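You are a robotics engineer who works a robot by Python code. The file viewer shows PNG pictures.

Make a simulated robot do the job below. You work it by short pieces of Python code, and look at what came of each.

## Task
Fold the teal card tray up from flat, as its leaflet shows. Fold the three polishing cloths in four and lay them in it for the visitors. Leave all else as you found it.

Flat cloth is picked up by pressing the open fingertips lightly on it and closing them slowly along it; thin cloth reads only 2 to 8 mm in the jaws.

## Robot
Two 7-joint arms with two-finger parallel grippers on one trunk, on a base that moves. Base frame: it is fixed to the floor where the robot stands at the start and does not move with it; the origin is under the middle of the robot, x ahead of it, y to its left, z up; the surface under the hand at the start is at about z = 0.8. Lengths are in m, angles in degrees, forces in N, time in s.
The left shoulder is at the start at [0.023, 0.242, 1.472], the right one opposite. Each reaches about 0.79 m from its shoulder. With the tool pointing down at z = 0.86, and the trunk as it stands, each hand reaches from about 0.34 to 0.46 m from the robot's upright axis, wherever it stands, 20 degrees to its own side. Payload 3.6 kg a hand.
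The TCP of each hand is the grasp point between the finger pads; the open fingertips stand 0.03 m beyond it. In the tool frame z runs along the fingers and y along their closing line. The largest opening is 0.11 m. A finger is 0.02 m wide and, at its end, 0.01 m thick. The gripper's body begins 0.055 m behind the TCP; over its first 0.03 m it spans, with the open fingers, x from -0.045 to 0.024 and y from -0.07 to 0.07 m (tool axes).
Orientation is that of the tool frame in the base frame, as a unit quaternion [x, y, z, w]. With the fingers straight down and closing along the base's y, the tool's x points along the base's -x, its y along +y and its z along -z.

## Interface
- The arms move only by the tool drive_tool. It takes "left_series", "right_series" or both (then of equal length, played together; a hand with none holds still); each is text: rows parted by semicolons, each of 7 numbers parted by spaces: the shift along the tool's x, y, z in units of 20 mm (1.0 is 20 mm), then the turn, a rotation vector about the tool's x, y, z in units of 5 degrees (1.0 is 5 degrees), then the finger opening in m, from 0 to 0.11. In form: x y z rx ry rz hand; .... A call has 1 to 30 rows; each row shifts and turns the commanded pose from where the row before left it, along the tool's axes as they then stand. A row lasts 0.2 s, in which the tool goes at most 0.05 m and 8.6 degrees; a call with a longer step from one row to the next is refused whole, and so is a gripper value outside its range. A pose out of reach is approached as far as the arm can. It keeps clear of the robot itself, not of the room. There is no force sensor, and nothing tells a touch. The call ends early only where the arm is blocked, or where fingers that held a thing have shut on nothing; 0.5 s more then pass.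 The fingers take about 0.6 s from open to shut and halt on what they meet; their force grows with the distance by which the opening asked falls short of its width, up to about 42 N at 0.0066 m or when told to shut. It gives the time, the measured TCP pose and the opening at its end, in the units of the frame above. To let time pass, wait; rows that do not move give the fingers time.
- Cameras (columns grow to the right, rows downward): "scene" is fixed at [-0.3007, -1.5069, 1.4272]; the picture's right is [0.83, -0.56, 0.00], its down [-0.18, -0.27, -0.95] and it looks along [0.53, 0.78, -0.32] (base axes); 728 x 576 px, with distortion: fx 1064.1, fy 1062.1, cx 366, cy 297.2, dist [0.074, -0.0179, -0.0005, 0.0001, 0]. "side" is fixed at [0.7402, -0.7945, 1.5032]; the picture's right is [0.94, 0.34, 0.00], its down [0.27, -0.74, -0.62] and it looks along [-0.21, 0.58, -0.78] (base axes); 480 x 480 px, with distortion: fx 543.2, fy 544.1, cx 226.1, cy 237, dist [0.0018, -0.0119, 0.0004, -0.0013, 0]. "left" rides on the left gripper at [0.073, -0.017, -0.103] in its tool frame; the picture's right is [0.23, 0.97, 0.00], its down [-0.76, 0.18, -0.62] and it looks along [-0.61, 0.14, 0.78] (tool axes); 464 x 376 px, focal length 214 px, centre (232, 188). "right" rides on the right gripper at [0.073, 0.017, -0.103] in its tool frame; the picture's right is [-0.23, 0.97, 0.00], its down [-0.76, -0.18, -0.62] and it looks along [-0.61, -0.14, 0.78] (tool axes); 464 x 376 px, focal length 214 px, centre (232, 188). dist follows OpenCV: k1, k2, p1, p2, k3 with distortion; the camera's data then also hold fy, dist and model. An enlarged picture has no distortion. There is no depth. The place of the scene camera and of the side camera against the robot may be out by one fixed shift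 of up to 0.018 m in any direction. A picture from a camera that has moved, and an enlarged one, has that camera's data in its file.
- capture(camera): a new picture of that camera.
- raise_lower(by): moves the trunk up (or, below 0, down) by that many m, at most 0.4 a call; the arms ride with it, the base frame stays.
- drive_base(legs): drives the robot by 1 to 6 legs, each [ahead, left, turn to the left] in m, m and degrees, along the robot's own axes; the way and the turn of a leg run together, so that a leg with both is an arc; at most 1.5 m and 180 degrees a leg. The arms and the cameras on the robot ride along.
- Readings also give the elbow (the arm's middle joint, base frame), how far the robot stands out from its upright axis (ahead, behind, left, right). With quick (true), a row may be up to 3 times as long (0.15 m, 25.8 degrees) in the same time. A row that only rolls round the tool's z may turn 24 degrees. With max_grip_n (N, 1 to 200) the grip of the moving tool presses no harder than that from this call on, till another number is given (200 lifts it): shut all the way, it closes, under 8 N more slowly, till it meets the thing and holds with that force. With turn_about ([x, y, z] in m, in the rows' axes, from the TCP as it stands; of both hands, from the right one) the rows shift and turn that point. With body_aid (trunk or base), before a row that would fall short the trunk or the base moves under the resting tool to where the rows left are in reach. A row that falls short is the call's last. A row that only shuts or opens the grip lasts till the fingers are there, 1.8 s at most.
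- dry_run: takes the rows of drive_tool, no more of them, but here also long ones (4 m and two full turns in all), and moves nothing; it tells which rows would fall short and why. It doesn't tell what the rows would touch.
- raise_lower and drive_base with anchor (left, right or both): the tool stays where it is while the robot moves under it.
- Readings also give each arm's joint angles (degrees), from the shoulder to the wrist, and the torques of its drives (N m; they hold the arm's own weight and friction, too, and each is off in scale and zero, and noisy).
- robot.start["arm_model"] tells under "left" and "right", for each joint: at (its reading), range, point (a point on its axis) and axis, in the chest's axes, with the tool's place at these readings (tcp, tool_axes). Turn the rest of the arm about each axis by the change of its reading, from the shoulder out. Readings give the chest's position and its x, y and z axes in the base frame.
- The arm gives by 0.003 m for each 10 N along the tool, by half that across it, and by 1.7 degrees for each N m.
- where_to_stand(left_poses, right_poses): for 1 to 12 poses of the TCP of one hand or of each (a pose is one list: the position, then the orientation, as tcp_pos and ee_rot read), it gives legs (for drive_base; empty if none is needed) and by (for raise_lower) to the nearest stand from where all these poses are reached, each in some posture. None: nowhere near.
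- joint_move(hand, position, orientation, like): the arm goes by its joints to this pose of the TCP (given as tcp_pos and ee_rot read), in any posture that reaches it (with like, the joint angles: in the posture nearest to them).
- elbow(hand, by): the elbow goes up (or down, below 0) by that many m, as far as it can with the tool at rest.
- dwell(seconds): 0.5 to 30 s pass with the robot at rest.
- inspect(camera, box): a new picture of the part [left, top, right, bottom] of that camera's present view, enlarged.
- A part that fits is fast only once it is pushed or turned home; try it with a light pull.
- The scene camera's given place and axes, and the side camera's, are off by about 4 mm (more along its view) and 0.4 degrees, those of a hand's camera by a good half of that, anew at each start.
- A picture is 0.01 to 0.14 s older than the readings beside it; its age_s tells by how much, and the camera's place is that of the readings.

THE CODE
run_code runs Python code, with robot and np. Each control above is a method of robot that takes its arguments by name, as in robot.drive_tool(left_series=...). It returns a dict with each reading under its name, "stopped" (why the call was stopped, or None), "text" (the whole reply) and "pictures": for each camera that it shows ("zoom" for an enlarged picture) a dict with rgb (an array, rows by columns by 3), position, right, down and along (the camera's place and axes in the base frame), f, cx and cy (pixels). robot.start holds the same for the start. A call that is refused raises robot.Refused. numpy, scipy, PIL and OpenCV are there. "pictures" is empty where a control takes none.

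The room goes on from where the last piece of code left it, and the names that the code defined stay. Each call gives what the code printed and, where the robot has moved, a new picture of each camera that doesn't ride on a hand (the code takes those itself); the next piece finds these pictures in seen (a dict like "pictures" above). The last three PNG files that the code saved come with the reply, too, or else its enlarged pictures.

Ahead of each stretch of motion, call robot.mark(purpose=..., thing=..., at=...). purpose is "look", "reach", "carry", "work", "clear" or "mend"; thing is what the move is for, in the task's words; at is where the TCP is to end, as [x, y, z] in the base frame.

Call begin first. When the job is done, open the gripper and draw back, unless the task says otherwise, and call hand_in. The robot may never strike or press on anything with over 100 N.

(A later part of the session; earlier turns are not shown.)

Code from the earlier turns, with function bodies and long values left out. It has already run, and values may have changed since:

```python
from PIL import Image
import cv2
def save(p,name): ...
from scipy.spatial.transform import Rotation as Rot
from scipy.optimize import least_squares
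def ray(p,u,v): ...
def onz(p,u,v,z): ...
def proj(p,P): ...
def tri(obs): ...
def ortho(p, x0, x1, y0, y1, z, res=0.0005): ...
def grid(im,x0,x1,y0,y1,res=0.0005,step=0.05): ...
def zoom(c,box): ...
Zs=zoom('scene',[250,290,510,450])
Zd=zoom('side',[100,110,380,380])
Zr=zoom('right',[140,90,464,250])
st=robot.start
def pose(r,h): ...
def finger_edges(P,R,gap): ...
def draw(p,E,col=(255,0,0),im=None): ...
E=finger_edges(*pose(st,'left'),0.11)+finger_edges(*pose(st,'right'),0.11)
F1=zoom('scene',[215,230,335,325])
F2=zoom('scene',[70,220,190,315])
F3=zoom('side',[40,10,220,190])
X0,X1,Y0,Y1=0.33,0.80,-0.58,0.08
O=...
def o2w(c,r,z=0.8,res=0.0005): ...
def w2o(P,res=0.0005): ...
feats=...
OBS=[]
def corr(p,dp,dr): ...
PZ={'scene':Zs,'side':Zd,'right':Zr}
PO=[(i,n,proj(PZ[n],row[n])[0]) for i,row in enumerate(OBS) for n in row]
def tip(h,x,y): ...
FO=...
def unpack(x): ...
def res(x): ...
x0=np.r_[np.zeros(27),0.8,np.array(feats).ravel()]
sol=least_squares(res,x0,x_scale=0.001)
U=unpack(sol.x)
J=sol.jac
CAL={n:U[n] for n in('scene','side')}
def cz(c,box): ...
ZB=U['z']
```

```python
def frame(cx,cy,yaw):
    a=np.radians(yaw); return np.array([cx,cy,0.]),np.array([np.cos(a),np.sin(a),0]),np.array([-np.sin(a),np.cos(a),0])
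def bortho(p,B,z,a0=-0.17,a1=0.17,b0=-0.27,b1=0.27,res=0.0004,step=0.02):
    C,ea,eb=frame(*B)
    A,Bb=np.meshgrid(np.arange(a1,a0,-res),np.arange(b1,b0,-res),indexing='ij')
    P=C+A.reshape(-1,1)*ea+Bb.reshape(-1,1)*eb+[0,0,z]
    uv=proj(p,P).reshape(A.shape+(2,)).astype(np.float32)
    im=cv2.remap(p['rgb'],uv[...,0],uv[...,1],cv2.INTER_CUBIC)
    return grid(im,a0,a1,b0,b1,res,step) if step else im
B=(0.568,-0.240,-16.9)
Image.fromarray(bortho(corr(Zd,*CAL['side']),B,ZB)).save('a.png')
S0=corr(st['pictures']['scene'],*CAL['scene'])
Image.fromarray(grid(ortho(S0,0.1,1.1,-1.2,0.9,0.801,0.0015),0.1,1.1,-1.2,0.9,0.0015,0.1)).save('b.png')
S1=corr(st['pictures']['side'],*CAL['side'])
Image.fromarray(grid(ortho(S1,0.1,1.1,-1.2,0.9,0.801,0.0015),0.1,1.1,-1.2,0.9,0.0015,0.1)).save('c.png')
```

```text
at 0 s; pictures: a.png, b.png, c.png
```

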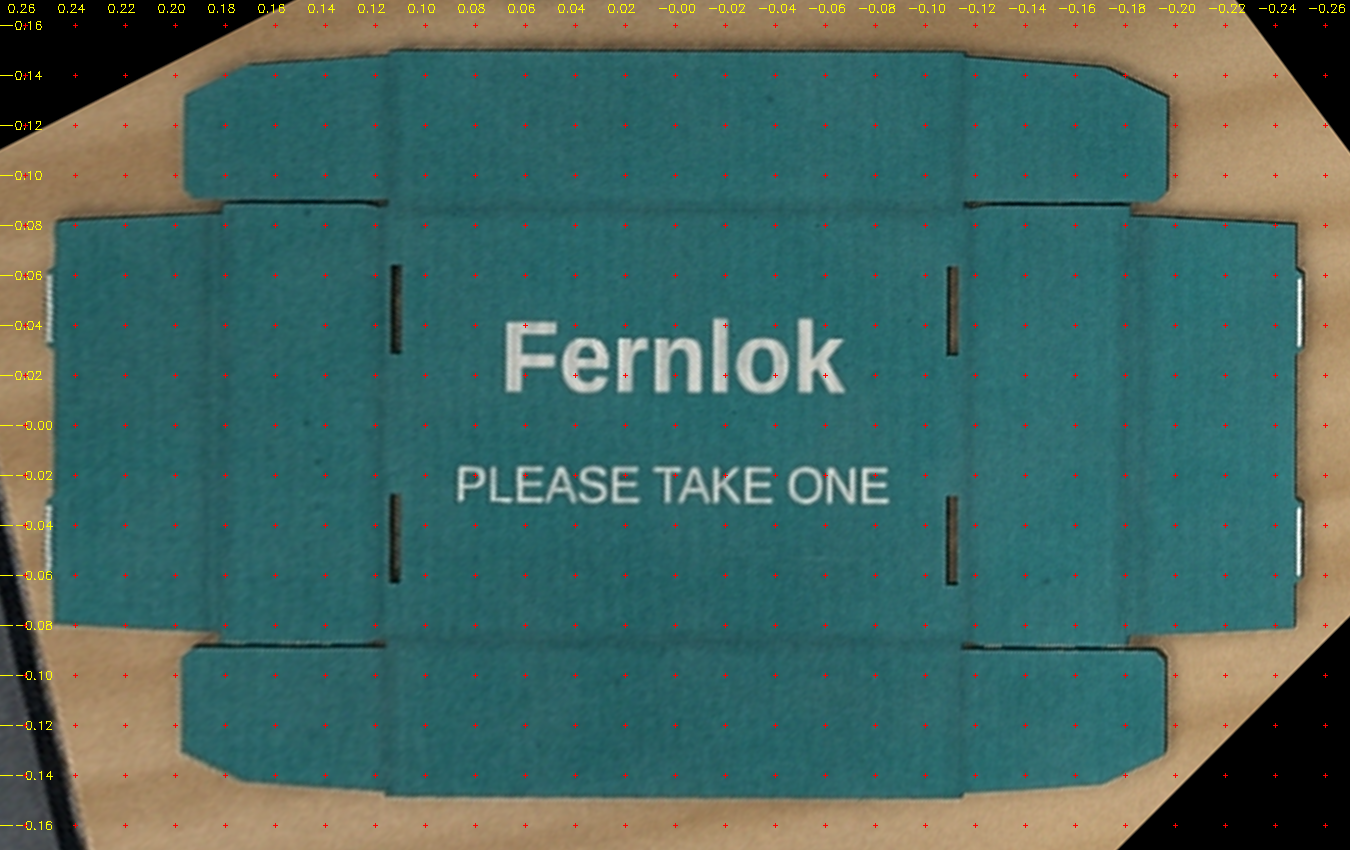

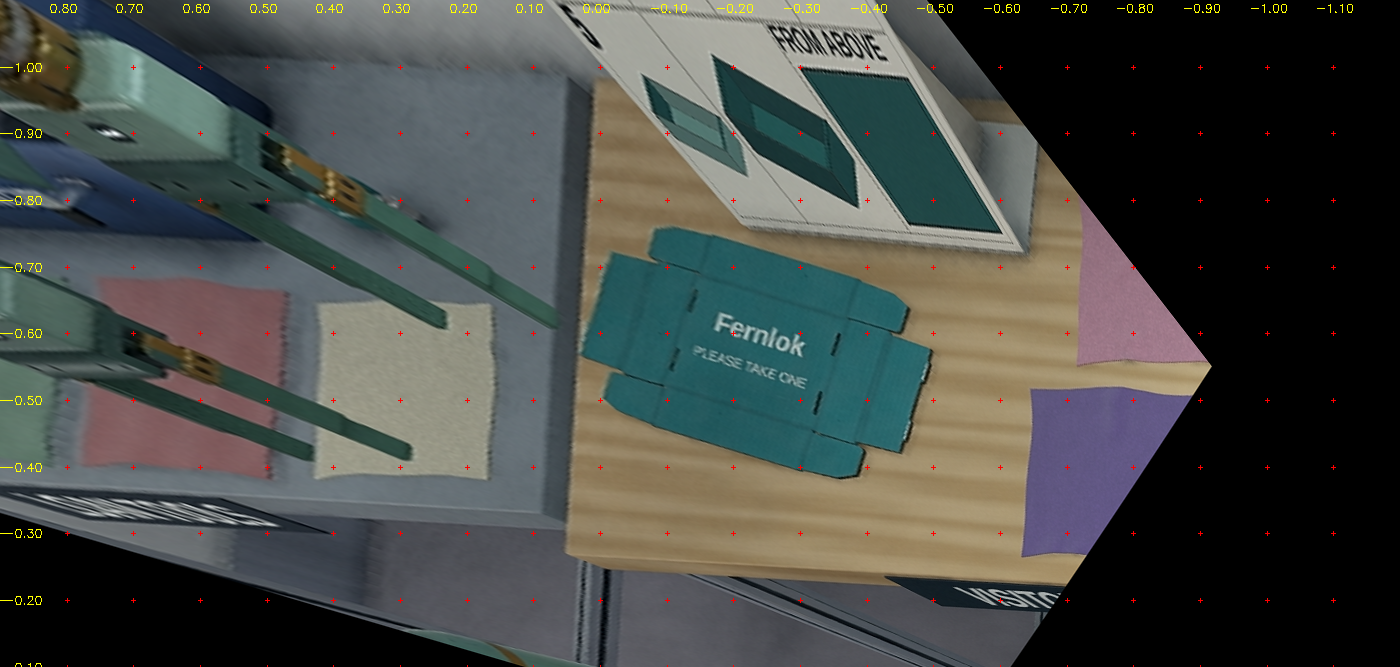

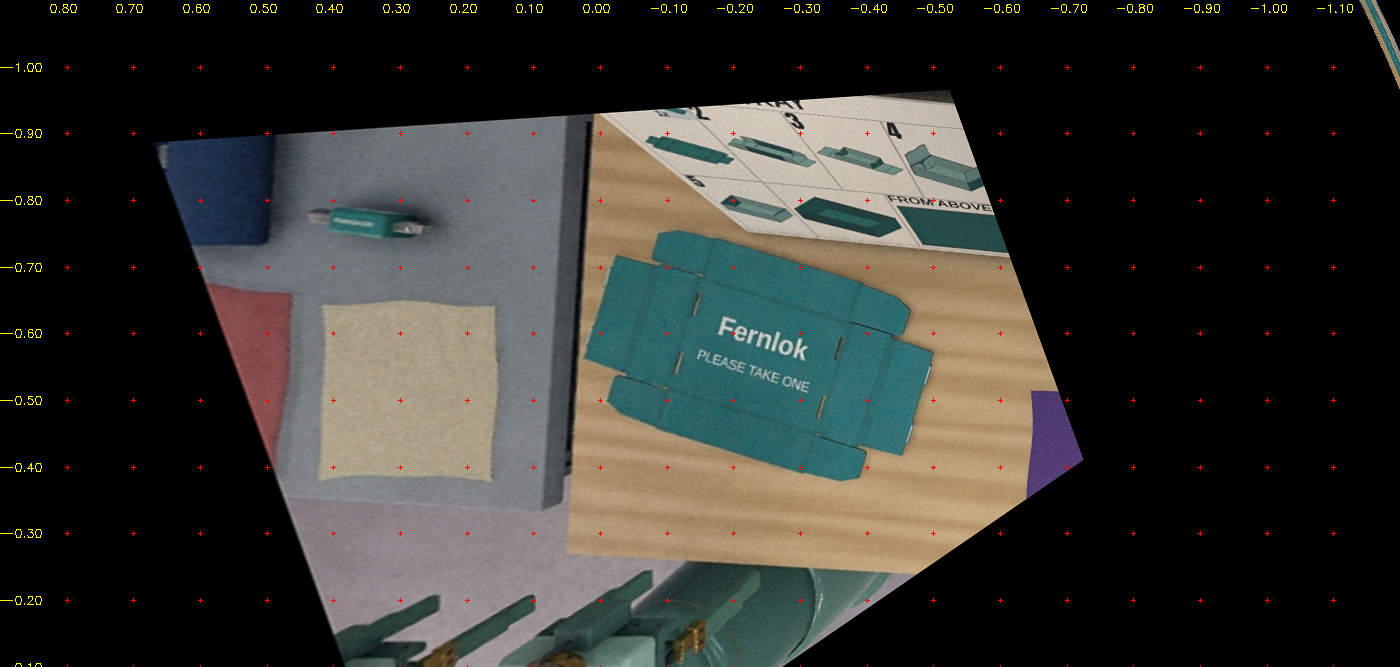

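```python
AM=st['arm_model']
def chest(r): return np.array(r['chest position']),np.array(r['chest axes']).T
def fk(h,q,allp=False):
    m=AM[h];R=np.eye(3);t=np.zeros(3);pts=[];ax=[]
    for i in range(7):
        a=np.array(m['axis'][i]);a=a/np.linalg.norm(a);p=np.array(m['point'][i])
        pts.append(R@p+t);ax.append(R@a)
        Ri=Rot.from_rotvec(a*np.radians(q[i]-m['at'][i])).as_matrix()
        t=R@(p-Ri@p)+t;R=R@Ri
    P=R@np.array(m['tcp'])+t;Rt=R@np.array(m['tool_axes']).T
    return (P,Rt,np.array(pts),np.array(ax)) if allp else (P,Rt)
def ik(h,P,R,q0,cp,cR,w=0.0005):
    Pl=cR.T@(P-cp);Rl=cR.T@R.as_matrix();rg=np.array(AM[h]['range'])
    def f(q):
        p,r=fk(h,q); return np.r_[(p-Pl),0.2*Rot.from_matrix(Rl.T@r).as_rotvec(),w*np.radians(q-q0)]
    s=least_squares(f,np.clip(q0,rg[:,0]+3.1,rg[:,1]-3.1),bounds=(rg[:,0]+3,rg[:,1]-3))
    return s.x,np.linalg.norm(s.fun[:6])
RD=Rot.from_quat([0,1,0,0])
def ori(yaw=0,lean=0,leandir=0):
    # yaw about z from the default down pose; body leans by 'lean' degrees toward compass direction leandir
    a=np.radians(leandir)
    return Rot.from_rotvec(np.radians(lean)*np.array([-np.sin(a),np.cos(a),0]))*Rot.from_euler('z',yaw,degrees=True)*RD
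qL=np.array(st['left_joint angles']);qR=np.array(st['right_joint angles'])
for dz in (-0.1,-0.2):
    cp=np.array([0.004,-0.28,1.472+dz]);cR=np.eye(3)
    print('dz',dz)
    for h,q,P,R in [('left',qL,[0.585,-0.19,0.834],ori(-17)),('left',qL,[0.585,-0.19,0.834],ori(-107)),('left',qL,[0.45,-0.22,0.834],ori(0)),('left',qL,[0.45,-0.22,0.834],ori(-90)),('left',qL,[0.45,-0.07,0.834],ori(0)),
        ('right',qR,[0.34,-0.34,0.834],ori(90)),('right',qR,[0.57,-0.34,0.834],ori(90)),('right',qR,[0.34,-0.34,0.834],ori(-90)),('right',qR,[0.45,-0.49,0.834],ori(0))]:
        s,e=ik(h,np.array(P),R,q,cp,cR); pts=fk(h,s,True)[2]+cp
        print(h,P,s.round(0),round(e,4),'elb',pts[3].round(2))
save(zoom('scene',[0,250,330,576]),'a.png')
print(robot.where_to_stand(left_poses=[[0.585,-0.19,0.834]+list(ori(-17).as_quat()),[0.45,-0.22,0.834]+list(ori(0).as_quat())],right_poses=[[0.34,-0.34,0.834]+list(ori(90).as_quat()),[0.57,-0.34,0.834]+list(ori(90).as_quat())])['text'])
```

```text
dz -0.1
left [0.585, -0.19, 0.834] [ 51. -11. -18.  11.  25. -62.  16.] 0.0597 elb [ 0.28 -0.11  1.2 ]
left [0.585, -0.19, 0.834] [ 52. -10. -34.  11.  40. -62. -72.] 0.0597 elb [ 0.28 -0.11  1.2 ]
left [0.45, -0.22, 0.834] [ 33.  -6. -37.  43.  41. -89.  56.] 0.0 elb [ 0.21 -0.09  1.13]
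left [0.45, -0.22, 0.834] [ 36.  -3. -48.  43.  51. -87. -30.] 0.0 elb [ 0.22 -0.08  1.13]
left [0.45, -0.07, 0.834] [ 26.  11. -29.  59.  50. -94.  47.] 0.0 elb [0.18 0.01 1.11]
right [0.34, -0.34, 0.834] [  4. -14. -17.  78. 135. 103.  76.] 0.0 elb [ 0.07 -0.44  1.07]
right [0.57, -0.34, 0.834] [ 50. -16.   1.  11. 151.  63.  90.] 0.0557 elb [ 0.27 -0.44  1.2 ]
right [0.34, -0.34, 0.834] [  9. -20.   9.  89.  96. 161. 169.] 0.1595 elb [ 0.1  -0.42  1.09]
right [0.45, -0.49, 0.834] [ 24. -13.  19.  59. 132.  95. 143.] 0.0 elb [ 0.17 -0.46  1.1 ]
dz -0.2
left [0.585, -0.19, 0.834] [ 60. -13. -12.  11.  28. -80.  22.] 0.0224 elb [ 0.3  -0.11  1.15]
left [0.585, -0.19, 0.834] [ 61. -11. -28.  11.  43. -80. -67.] 0.0223 elb [ 0.3  -0.11  1.15]
left [0.45, -0.22, 0.834] [  29.   -6.  -28.   70.   50. -121.   70.] 0.0 elb [ 0.19 -0.08  1.01]
left [0.45, -0.22, 0.834] [  35.    2.  -44.   70.   63. -116.  -12.] 0.0 elb [ 0.22 -0.05  1.03]
left [0.45, -0.07, 0.834] [  24.   11.  -21.   81.   62. -124.   62.] 0.0 elb [0.17 0.01 1.  ]
right [0.34, -0.34, 0.834] [  9.  -4. -31.  97. 131. 136.  70.] 0.0 elb [ 0.1  -0.49  0.97]
right [0.57, -0.34, 0.834] [ 60. -18.  13.  11. 136.  81.  83.] 0.0183 elb [ 0.3  -0.43  1.15]
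right [0.34, -0.34, 0.834] [  5. -20.   1. 103.  94. 161. 169.] 0.1249 elb [ 0.08 -0.42  0.98]
right [0.45, -0.49, 0.834] [ 22. -13.  11.  81. 120. 125. 128.] 0.0 elb [ 0.16 -0.46  1.  ]
legs: [[0.075, -0.3, 0.0]]
by: -0.3
at 0 s; pictures: scene, side, a.png
```

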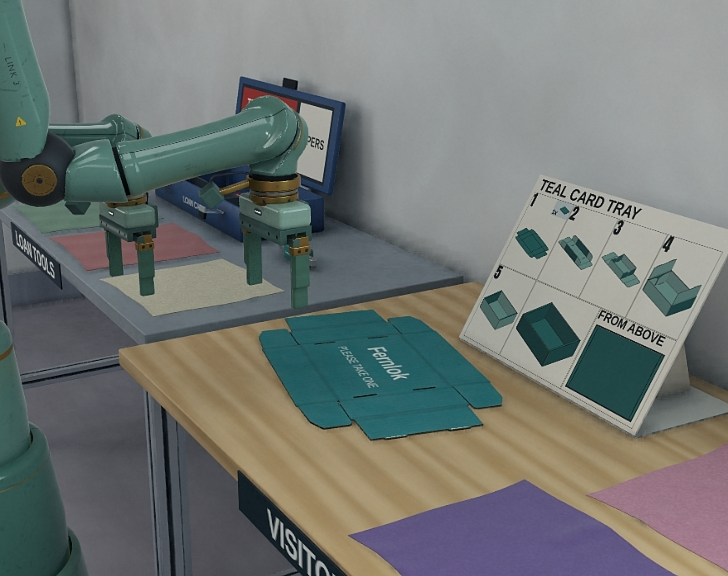

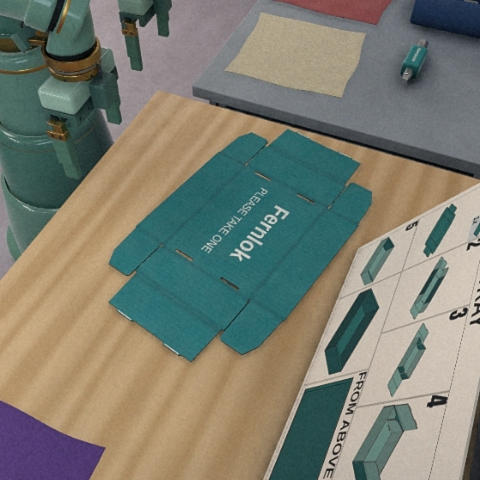

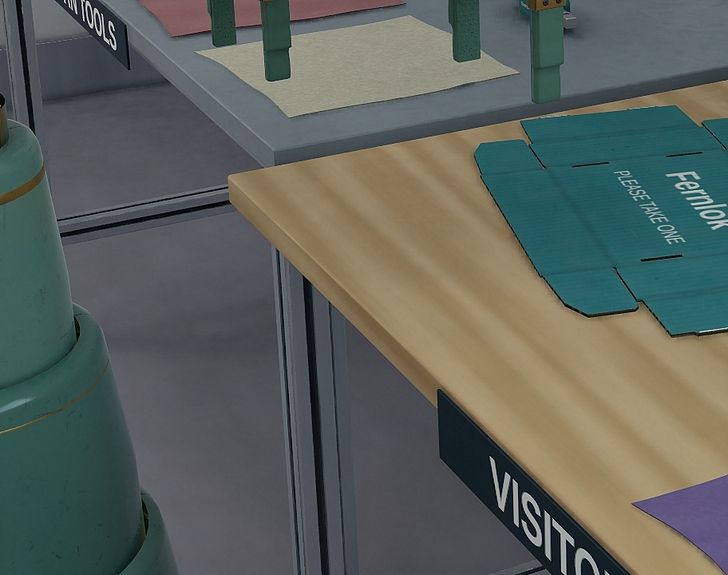

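```python
for uv in [(8,340),(20,380),(30,420),(42,435),(58,490),(66,520),(80,545),(86,574)]:
    o,d=ray(S0,*uv); s=-(o[:2]@d[:2])/(d[:2]@d[:2]); P=o+s*d; print(uv,P.round(3),np.linalg.norm(P[:2]).round(3))
pl=robot.capture(camera='left')['pictures']['left']
for z in (0,0.1,0.2,0.3): print(z,onz(pl,262,21,z),onz(pl,305,10,z),onz(pl,228,47,0),onz(pl,250,73,0))
save(zoom('left',[150,0,350,160]),'a.png')
save(zoom('side',[0,0,200,280]),'b.png')
save(zoom('right',[0,0,200,100]),'c.png')
```

```text
(8, 340) [ 0.081 -0.021  0.88 ] 0.084
(20, 380) [ 0.091 -0.024  0.816] 0.094
(30, 420) [ 0.098 -0.027  0.751] 0.102
(42, 435) [ 0.112 -0.032  0.725] 0.117
(58, 490) [ 0.126 -0.037  0.63 ] 0.132
(66, 520) [ 0.133 -0.04   0.577] 0.139
(80, 545) [ 0.149 -0.047  0.531] 0.156
(86, 574) [ 0.154 -0.049  0.478] 0.161
0 [0.2006 0.1158 0.    ] [0.1325 0.2636 0.    ] [0.313  0.0059 0.    ] [0.3846 0.1209 0.    ]
0.1 [0.2018 0.1047 0.1   ] [0.1401 0.2384 0.1   ] [0.313  0.0059 0.    ] [0.3846 0.1209 0.    ]
0.2 [0.2029 0.0936 0.2   ] [0.1477 0.2132 0.2   ] [0.313  0.0059 0.    ] [0.3846 0.1209 0.    ]
0.3 [0.2041 0.0825 0.3   ] [0.1554 0.1881 0.3   ] [0.313  0.0059 0.    ] [0.3846 0.1209 0.    ]
at 0 s; pictures: a.png, b.png, c.png
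```

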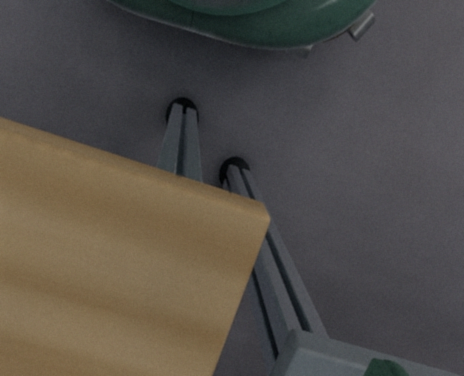

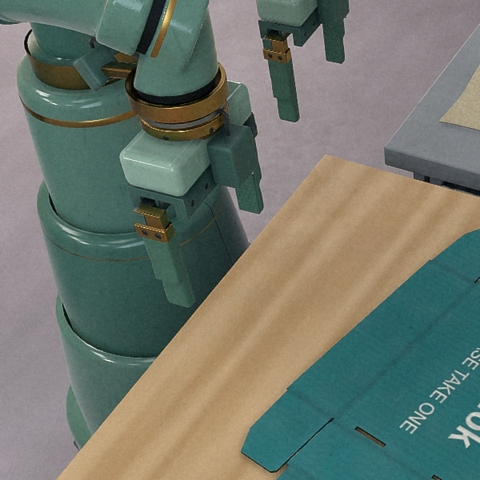

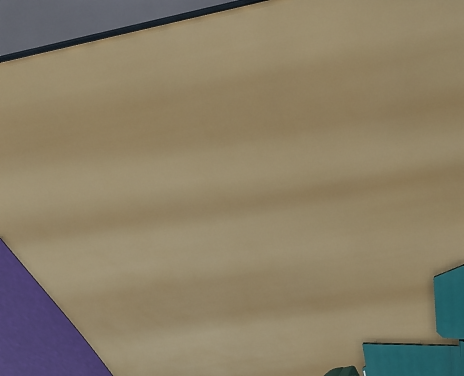

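```python
def bw(B,a,b,z=0):
    C,ea,eb=frame(*B); return C+a*ea+b*eb+np.array([0,0,z])
def bori(B,yaw=0,la=0,lb=0):
    # yaw relative to box; body leans la degrees toward +a, lb toward +b
    return Rot.from_euler('z',B[2],degrees=True)*Rot.from_euler('x',-lb,degrees=True)*Rot.from_euler('y',la,degrees=True)*Rot.from_euler('z',yaw,degrees=True)*RD
def at(P,R,loc): return np.array(P)-R.apply(loc)
B1=(0.449,-0.293,-3.4)
for dz in (-0.15,-0.2,-0.25):
    cR=Rot.from_euler('z',-3.4,degrees=True).as_matrix();cp=np.array([0.064,-0.27,1.472+dz])
    print('dz',dz)
    T=[('left',bw(B,0,0.05,0.804),bori(B,-90,0,20),[0,0,.03]),('left',bw(B1,0,0.05,0.804),bori(B1,-90,0,20),[0,0,.03]),
       ('right',bw(B1,-0.149,-0.05,0.801),bori(B1,90,-6,0),[0,0.03,.03]),('right',bw(B1,0.149,-0.05,0.801),bori(B1,90,6,0),[0,-0.03,.03]),
       ('right',bw(B1,-0.06,-0.05,0.85),bori(B1,90,-6,0),[0,0.03,.03]),
       ('right',bw(B1,0,-0.25,0.801),bori(B1,0,0,-6),[0,-0.03,.03]),('right',bw(B1,0,-0.1,0.93),bori(B1,0,0,-6),[0,-0.03,.03]),
       ('left',bw(B1,0,0.25,0.801),bori(B1,0,0,6),[0,0.03,.03]),('left',bw(B1,0,0.1,0.93),bori(B1,0,0,6),[0,0.03,.03]),
       ('right',bw(B1,0,-0.05,0.804),bori(B1,90,0,-20),[0,0,.03])]
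    for h,P,R,loc in T:
        s,e=ik(h,at(P,R,loc),R,qL if h=='left' else qR,cp,cR); pts=fk(h,s,True)[2]@cR.T+cp
        print(h,at(P,R,loc).round(3),s.round(0),round(e,4),'elb',pts[3].round(2))
```

```text
dz -0.15
left [ 0.586 -0.182  0.832] [ 50.  -2. -24.  19.  64. -84. -76.] 0.0 elb [ 0.35 -0.07  1.14]
left [ 0.453 -0.233  0.832] [ 20.  12. -40.  81.  66. -93. -28.] 0.0 elb [0.23 0.01 1.04]
right [ 0.324 -0.336  0.834] [-10.  -6. -31. 103. 130. 113.  82.] 0.0 elb [ 0.05 -0.46  1.01]
right [ 0.568 -0.35   0.834] [ 54. -19.  12.  11. 135.  82.  84.] 0.013 elb [ 0.33 -0.43  1.17]
right [ 0.413 -0.341  0.883] [  7.  -8. -28.  96. 129. 125.  73.] 0.0 elb [ 0.13 -0.46  1.02]
right [ 0.436 -0.516  0.834] [ 11. -14.  17.  88. 129. 118. 125.] 0.0 elb [ 0.16 -0.45  1.03]
right [ 0.445 -0.366  0.963] [ 14. -19. -10. 100. 101. 157. 122.] 0.0 elb [ 0.18 -0.41  1.05]
left [ 0.462 -0.07   0.834] [  12.   18.  -21.   88.   62. -111.   55.] 0.0 elb [0.19 0.05 1.03]
left [ 0.453 -0.22   0.963] [  14.  -20.  -10.  100.   56. -157.   77.] 0.0 elb [ 0.19 -0.14  1.05]
right [ 0.445 -0.353  0.832] [ 10. -13.  -6.  81. 153. 109.  63.] 0.0 elb [ 0.15 -0.45  1.03]
dz -0.2
left [ 0.586 -0.182  0.832] [  43.    3.  -25.   45.   71. -102.  -58.] 0.0 elb [ 0.33 -0.04  1.06]
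left [ 0.453 -0.233  0.832] [  21.   12.  -38.   90.   71. -105.  -19.] 0.0 elb [0.23 0.01 0.99]
right [ 0.324 -0.336  0.834] [ -5.  -2. -37. 112. 125. 130.  77.] 0.0 elb [ 0.06 -0.48  0.96]
right [ 0.568 -0.35   0.834] [ 50. -20.   4.  26. 134. 102.  75.] 0.0 elb [ 0.32 -0.42  1.11]
right [ 0.413 -0.341  0.883] [ 14.  -0. -37. 103. 129. 143.  72.] 0.0 elb [ 0.17 -0.5   0.98]
right [ 0.436 -0.516  0.834] [ 11. -11.  11.  97. 122. 135. 118.] 0.0 elb [ 0.16 -0.46  0.98]
right [ 0.445 -0.366  0.963] [ 32.  10. -38. 105. 144. 161. 159.] 0.0 elb [ 0.25 -0.56  1.02]
left [ 0.462 -0.07   0.834] [  13.   18.  -18.   97.   71. -125.   65.] 0.0 elb [0.2  0.05 0.99]
left [ 0.453 -0.22   0.963] [  43.   20.  -54.  105.  102. -135.  114.] 0.0 elb [0.32 0.04 1.06]
right [ 0.445 -0.353  0.832] [ 11.  -9. -12.  90. 152. 121.  64.] 0.0 elb [ 0.16 -0.46  0.98]
dz -0.25
left [ 0.586 -0.182  0.832] [  43.    5.  -23.   57.   77. -115.  -47.] 0.0 elb [ 0.33 -0.03  1.01]
left [ 0.453 -0.233  0.832] [  22.   12.  -35.   98.   78. -117.   -9.] 0.0 elb [0.24 0.01 0.95]
right [ 0.324 -0.336  0.834] [  8.   8. -49. 119. 125. 151.  79.] 0.0 elb [ 0.13 -0.54  0.92]
right [ 0.568 -0.35   0.834] [ 46. -20.  -3.  44. 129. 121.  65.] 0.0 elb [ 0.31 -0.42  1.04]
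right [ 0.413 -0.341  0.883] [  8. -20. -22. 109.  90. 160.  34.] 0.0 elb [ 0.14 -0.4   0.94]
right [ 0.436 -0.516  0.834] [ 12.   0.   0. 104. 120. 156. 116.] 0.0 elb [ 0.16 -0.52  0.92]
right [ 0.445 -0.366  0.963] [ 42.  15. -44. 108. 158. 161. 169.] 0.0046 elb [ 0.29 -0.59  1.01]
left [ 0.462 -0.07   0.834] [  18.   26.  -25.  104.   86. -132.   79.] 0.0 elb [0.22 0.09 0.96]
left [ 0.453 -0.22   0.963] [  55.   24.  -61.  108.  113. -132.  120.] 0.0 elb [0.35 0.06 1.07]
right [ 0.445 -0.353  0.832] [ 14.  -4. -18.  98. 152. 133.  66.] 0.0 elb [ 0.17 -0.49  0.93]
at 0 s; pictures: none, as the robot has not moved
```

```python
from scipy.spatial.transform import Slerp
from scipy.interpolate import PchipInterpolator
last=st; CMD={}
def sync(r,hands=('left','right')):
    for h in hands:
        P,R=pose(r,h); CMD[h]=(P,R,CMD[h][2] if h in CMD else 0.11)
sync(st)
def show(r):
    print('t',r['t'],'stopped',r['stopped'],'base',r['robot x, y, heading'],'chest z',r['chest position'][2])
    for h in('left','right'):
        P,R=pose(r,h)
        print(h,P,'err mm',((P-CMD[h][0])*1000).round(1),'deg',np.degrees((R*CMD[h][1].inv()).as_rotvec()).round(1),'gap',r[h+'_finger_gap'],'q',r[h+'_joint angles'],'tq',r[h+'_joint torques'])
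def path(h,keys,start=None):
    # keys: (rows, P, R, gap); smooth through the keys
    P0,R0,g0=start or CMD[h]
    ts=[0];Ps=[P0];Rs=[R0];gs=[g0]
    for n,P,R,g in keys:
        ts.append(ts[-1]+n);Ps.append(Ps[-1] if P is None else np.array(P,float));Rs.append(Rs[-1] if R is None else R);gs.append(gs[-1] if g is None else g)
    t=np.arange(1,ts[-1]+1)
    PP=PchipInterpolator(ts,np.array(Ps))(t); RR=Slerp(ts,Rot.concatenate(Rs))(t); gg=np.interp(t,ts,gs)
    return [(PP[i],RR[i],gg[i]) for i in range(len(t))]
def rows(h,seq,start=None):
    P,R,_=start or CMD[h];out=[]
    for Pn,Rn,g in seq:
        d=R.inv().apply(Pn-P)/0.02;w=np.degrees((R.inv()*Rn).as_rotvec())/5
        out.append(' '.join('%.4f'%v for v in np.r_[d,w])+' %.4f'%min(max(g,0),0.11));P,R=Pn,Rn
    return '; '.join(out)
def mkargs(L,R):
    n=max(len(L or []),len(R or []));a={}
    for h,s in(('left',L),('right',R)):
        if s: a[h+'_series']=rows(h,list(s)+[s[-1]]*(n-len(s)))
    return a
def dry(L=None,R=None):
    print(robot.dry_run(**mkargs(L,R))['text'])
def go(L=None,R=None,quiet=False,**kw):
    global last
    r=robot.drive_tool(**mkargs(L,R),**kw); last=r
    for h,s in(('left',L),('right',R)):
        if s: CMD[h]=s[-1]
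    if not quiet or r['stopped']: show(r)
    if r['stopped']: print(r['text'])
    return r
robot.mark(purpose='reach',thing='teal card tray',at=[0.346,-0.27,0.948])
last=r=robot.drive_base(legs=[[0.068,-0.264,-3.4]]); sync(r); show(r); print(r['text'])
for c in ['left','right']:
    p=robot.capture(camera=c)['pictures'][c]; Image.fromarray(p['rgb']).resize((928,752),Image.LANCZOS).save(c+'.png')
```

```text
t 3.9 stopped None base [0.0592, -0.2706, -3.7] chest z 1.472
left [ 0.3478 -0.2733  0.9484] err mm [0. 0. 0.] deg [0. 0. 0.] gap 0.11 q [8.2, 0.6, -46.8, 85.6, 41.3, -109.9, 82.0] tq [6.97, -5.13, 1.32, 5.61, 0.02, -0.12, 0.08]
right [ 0.3983 -0.609   1.009 ] err mm [0. 0. 0.] deg [0. 0. 0.] gap 0.11 q [5.4, -0.4, 13.7, 98.3, 132.1, 128.8, 119.9] tq [7.81, 0.76, -0.51, 6.4, -0.08, 0.16, 0.07]
t: 3.9
left_tcp_pos: [0.3478, -0.2733, 0.9484]
left_ee_rot: [0.031, 1.0, 0.0, 0.002]
left_finger_gap: 0.11
left_joint angles: [8.2, 0.6, -46.8, 85.6, 41.3, -109.9, 82.0]
left_joint torques: [6.97, -5.13, 1.32, 5.61, 0.02, -0.12, 0.08]
left_elbow: [0.159, -0.0529, 1.1651]
right_tcp_pos: [0.3983, -0.609, 1.009]
right_ee_rot: [0.032, 0.999, -0.001, 0.002]
right_finger_gap: 0.11
right_joint angles: [5.4, -0.4, 13.7, 98.3, 132.1, 128.8, 119.9]
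right_joint torques: [7.81, 0.76, -0.51, 6.4, -0.08, 0.16, 0.07]
right_elbow: [0.1231, -0.5219, 1.1641]
trunk travel left (down, up): [-0.585, 0.178]
robot x, y, heading: [0.0592, -0.2706, -3.7]
stands out: [0.42, 0.3, 0.31, 0.38]
chest position: [0.0646, -0.272, 1.472]
chest axes: [[0.998, -0.0628, -0.0094], [0.0628, 0.998, 0.001], [0.0093, -0.0015, 1.0]]
at 4 s; pictures: scene, side, left.png, right.png
```

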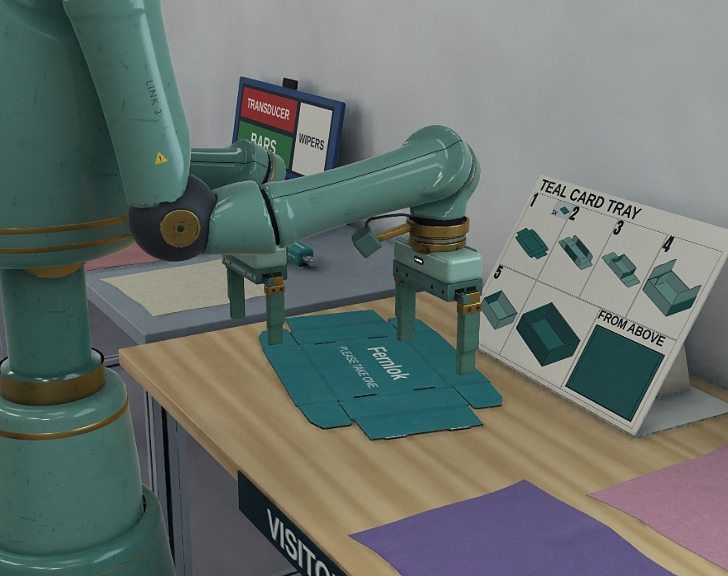

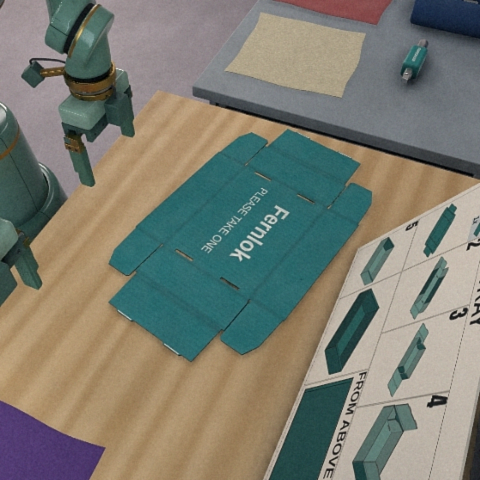

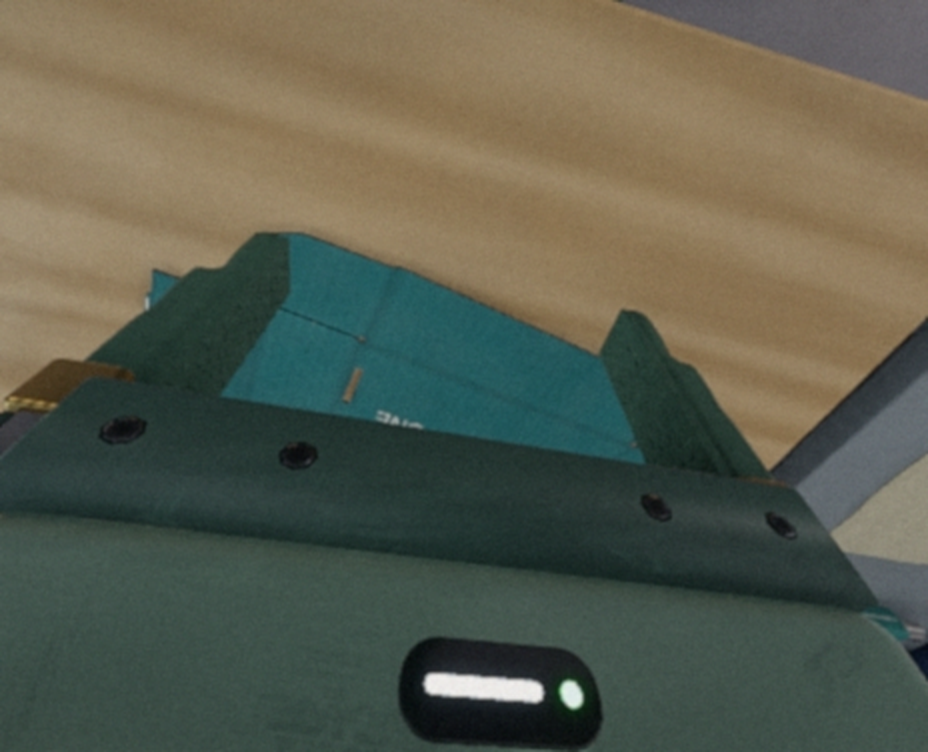

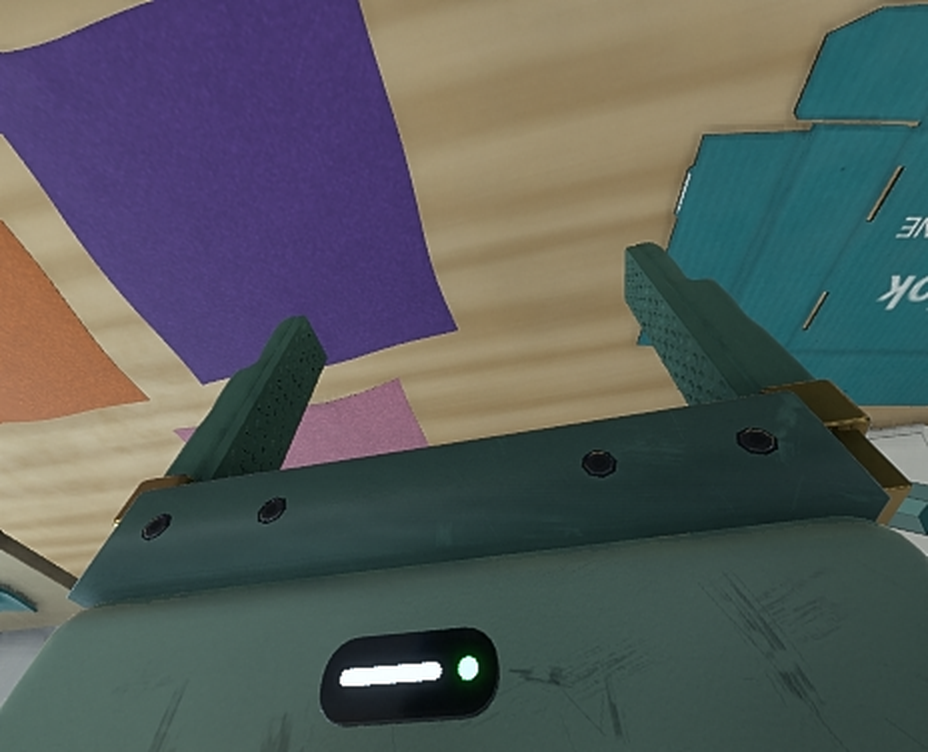

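```python
PR0=robot.capture(camera='right')['pictures']['right']; PR0z=zoom('right',[0,0,240,260]); PR0y=zoom('right',[0,230,100,330]); PR0b=zoom('right',[300,0,464,200])
DZ=0.19
RH=bori(B,-90,0,20)
# lowest fingertip edge when leaning toward the camera side: tool x=+0.01
PLa=at(bw(B,0,0.05,0.804+0.03+DZ),RH,[0.01,0,0.03])
L=path('left',[(13,PLa,RH,0.05)])
RRn=bori(B1,90,-6,0)
R=path('right',[(13,[0.335,-0.43,0.875+DZ],RRn,0.06)])
dry(L,R)
```

```text
every row is in reach
at 4 s; pictures: scene, side, 035_zoom.png, 036_zoom.png, 037_zoom.png
```

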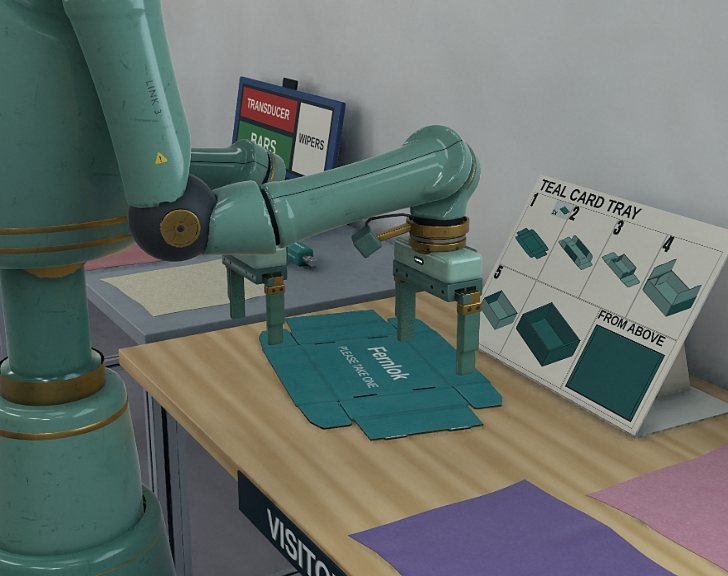

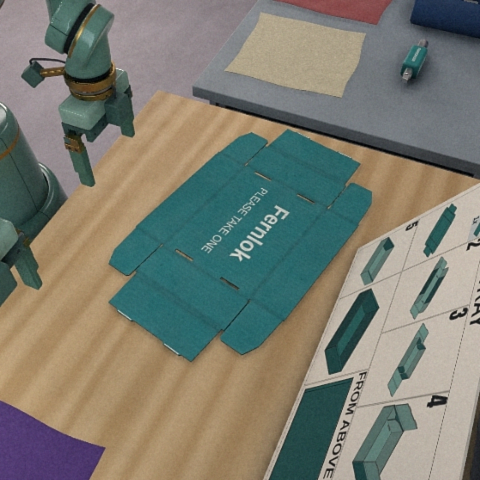

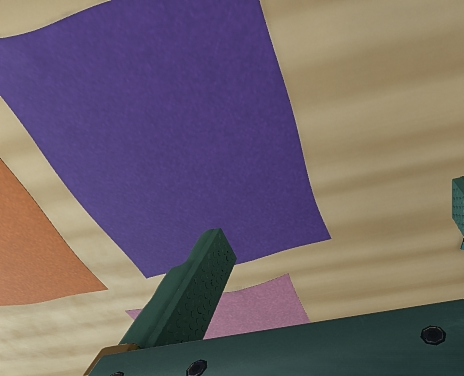

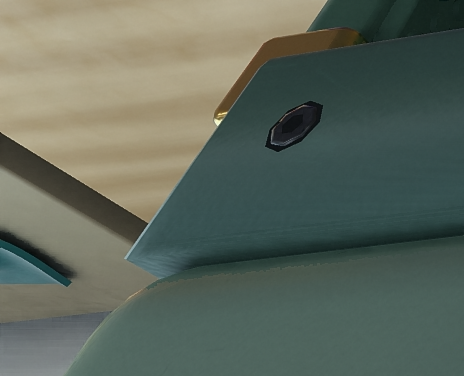

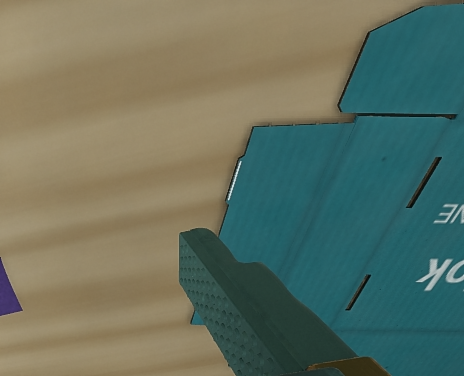

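```python
L=path('left',[(14,PLa,RH,0.05)]);R=path('right',[(14,[0.335,-0.43,0.875+DZ],RRn,0.06)])
robot.mark(purpose='reach',thing='teal card tray',at=list(PLa-[0,0,DZ]))
go(L,R)
PH1={c:robot.capture(camera=c)['pictures'][c] for c in('left','right')}
last=r=robot.raise_lower(by=-DZ); sync(r); show(r)
for c in ['left','right']:
    p=robot.capture(camera=c)['pictures'][c]; Image.fromarray(p['rgb']).resize((928,752),Image.LANCZOS).save(c+'.png')
```

```text
t 7.1 stopped None base [0.0591, -0.2703, -3.7] chest z 1.4722
left [ 0.5826 -0.1905  1.0562] err mm [-0.2  0.8  0.6] deg [-0.3  0.  -0. ] gap 0.05 q [46.9, 10.7, -42.4, 52.8, 86.5, -100.1, -49.7] tq [15.84, 0.1, 3.84, 4.74, 0.23, 0.2, 0.12]
right [ 0.3347 -0.429   1.0647] err mm [-0.3  1.  -0.3] deg [-0.1  0.1 -0. ] gap 0.06 q [-0.5, 14.8, -31.9, 122.7, 135.7, 139.5, 73.1] tq [5.36, -1.07, 1.78, 5.88, -0.03, -0.02, 0.09]
t 10.0 stopped None base [0.0591, -0.2703, -3.7] chest z 1.2818
left [ 0.5823 -0.19    0.8668] err mm [0. 0. 0.] deg [0. 0. 0.] gap 0.05 q [46.2, 14.1, -42.3, 63.5, 87.3, -103.0, -43.4] tq [14.89, -0.54, 4.68, 4.46, 0.23, 0.21, 0.07]
right [ 0.3347 -0.4291  0.876 ] err mm [0. 0. 0.] deg [0. 0. 0.] gap 0.06 q [-0.1, 16.0, -33.0, 126.8, 133.6, 140.4, 73.9] tq [4.15, -1.01, 1.63, 5.55, -0.04, -0.09, 0.14]
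at 10 s; pictures: scene, side, left.png, right.png
```

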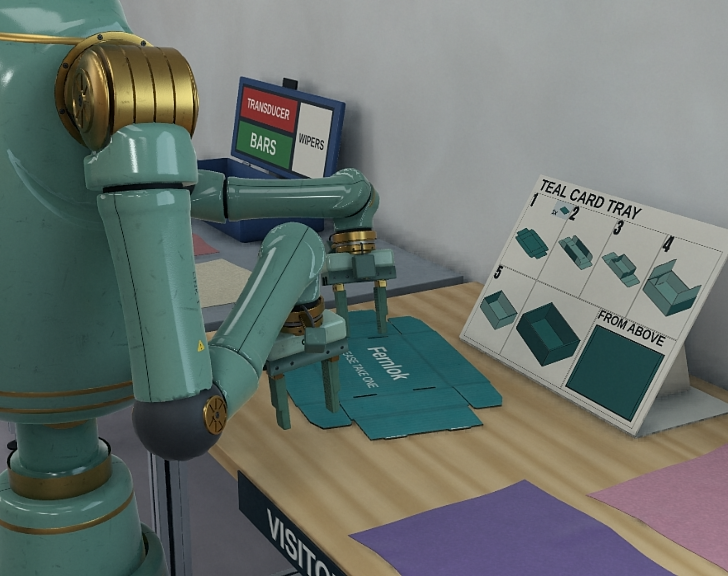

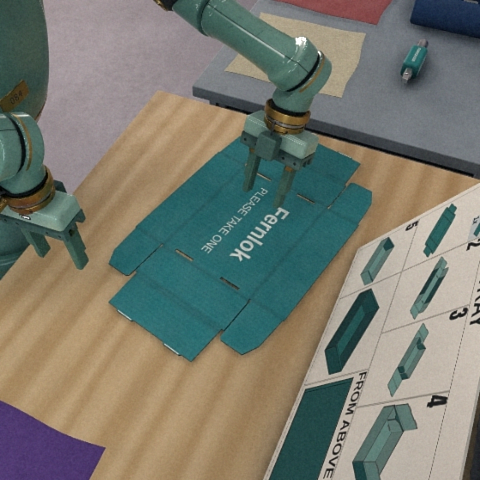

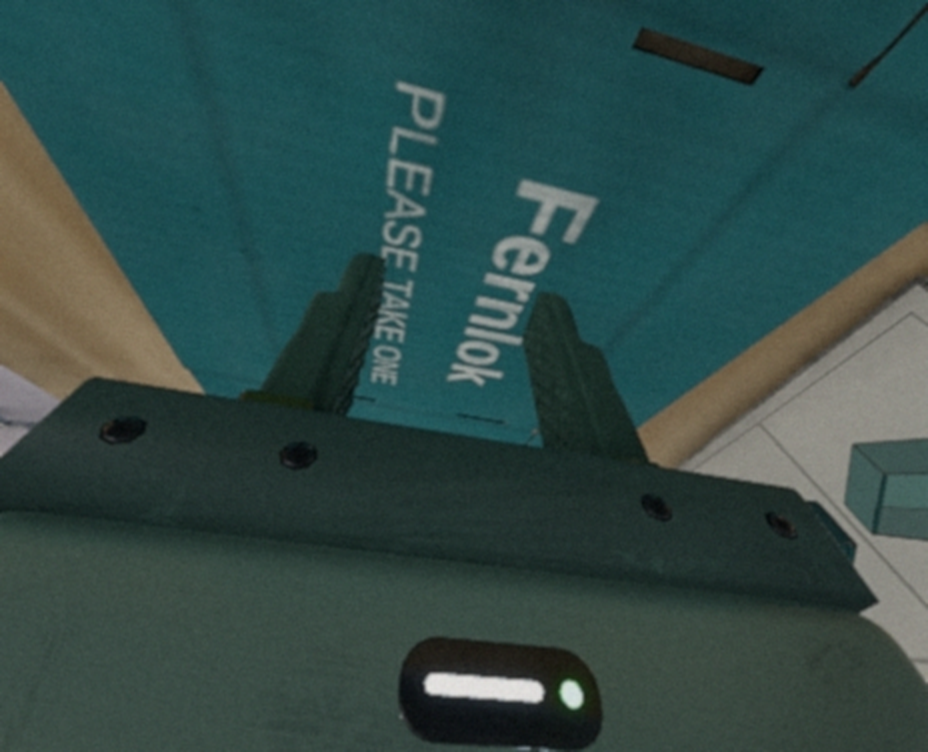

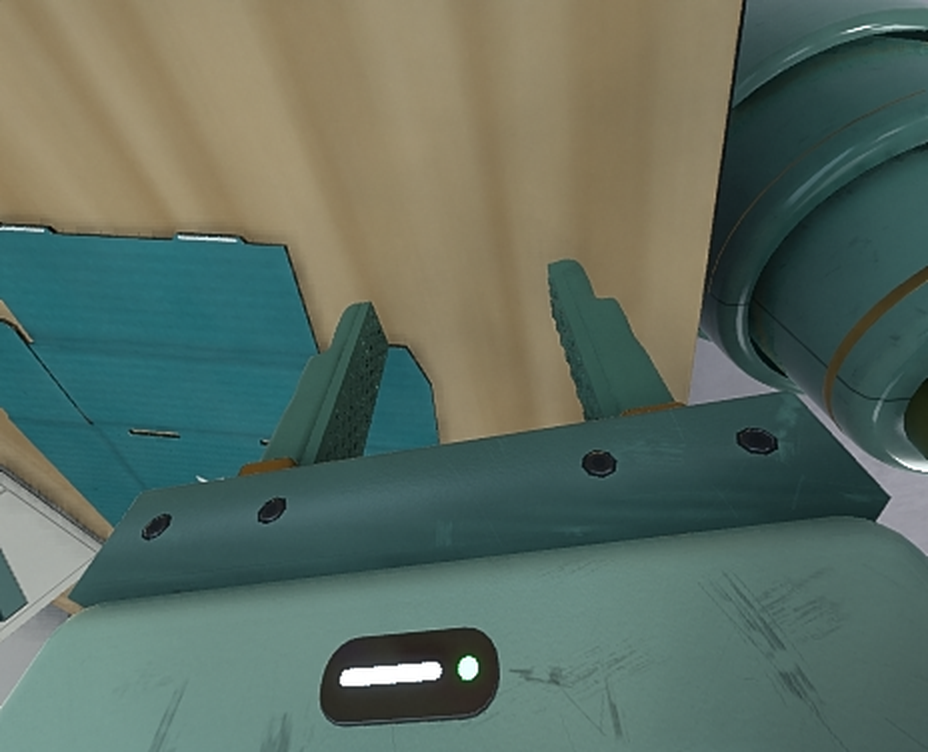

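```python
PL1=zoom('left',[130,0,440,230]); PL2=zoom('left',[150,110,330,230]); PR2=zoom('right',[150,110,330,230]); PR1=zoom('right',[0,90,240,270])
Image.fromarray(cv2.resize(draw(PL2,finger_edges(*pose(last,'left'),0.05)),None,fx=2,fy=2,interpolation=cv2.INTER_CUBIC)).save('a.png')
Image.fromarray(cv2.resize(draw(PR2,finger_edges(*pose(last,'right'),0.06)),None,fx=2,fy=2,interpolation=cv2.INTER_CUBIC)).save('b.png')
REF=bortho(corr(Zd,*CAL['side']),B,ZB,step=0); REFg=cv2.cvtColor(REF,cv2.COLOR_RGB2GRAY).astype(np.float32)
def fitplane(p,B0,z0,box,fixz=False):
    # match the flat reference print within box=(a0,a1,b0,b1): returns B,z,ncc
    from scipy.optimize import minimize
    A,Bb=np.meshgrid(np.arange(box[0],box[1],0.0005),np.arange(box[2],box[3],0.0005),indexing='ij')
    T=cv2.remap(REFg,((0.27-Bb)/0.0004).astype(np.float32),((0.17-A)/0.0004).astype(np.float32),cv2.INTER_LINEAR)
    g=cv2.cvtColor(p['rgb'],cv2.COLOR_RGB2GRAY).astype(np.float32)
    x=np.r_[np.array(B0[:2])*1000,B0[2],z0*1000]
    for s in (6,3,1):
        Tb=cv2.GaussianBlur(T,(0,0),s);Tb=(Tb-Tb.mean())/Tb.std()
        def f(x):
            C,ea,eb=frame(x[0]/1000,x[1]/1000,x[2]);P=C+A.reshape(-1,1)*ea+Bb.reshape(-1,1)*eb+[0,0,z0 if fixz else x[3]/1000]
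            uv=proj(p,P).reshape(A.shape+(2,)).astype(np.float32);I=cv2.GaussianBlur(cv2.remap(g,uv[...,0],uv[...,1],cv2.INTER_LINEAR),(0,0),s)
            return -np.mean(Tb*(I-I.mean())/(I.std()+1e-6))
        o=minimize(f,x,method='Nelder-Mead',options=dict(initial_simplex=x+np.vstack([np.zeros(4),np.eye(4)*s/2]),xatol=0.02,fatol=1e-5));x=o.x
    return (round(x[0]/1000,4),round(x[1]/1000,4),round(x[2],2)),round(x[3]/1000,4),round(-o.fun,3)
print(fitplane(PL1,B,ZB,(-0.035,0.068,0.02,0.12)))
print(fitplane(PL1,B,ZB,(-0.035,0.046,0.02,0.09)))
print(fitplane(PR1,B,ZB,(-0.09,0.07,-0.26,-0.2)))
print(fitplane(PR0b,B,ZB,(-0.13,0.06,-0.23,-0.105)))
Image.fromarray(bortho(PL1,B,ZB)).save('c.png')
```

```text
((np.float64(0.5654), np.float64(-0.2343), np.float64(-17.1)), np.float64(0.8035), np.float64(0.868))
((np.float64(0.5655), np.float64(-0.2337), np.float64(-17.01)), np.float64(0.8042), np.float64(0.987))
((np.float64(0.579), np.float64(-0.2348), np.float64(-17.12)), np.float64(0.7836), np.float64(0.796))
((np.float64(0.6094), np.float64(-0.1782), np.float64(-18.29)), np.float64(0.6891), np.float64(0.756))
at 10 s; pictures: a.png, b.png, c.png
```

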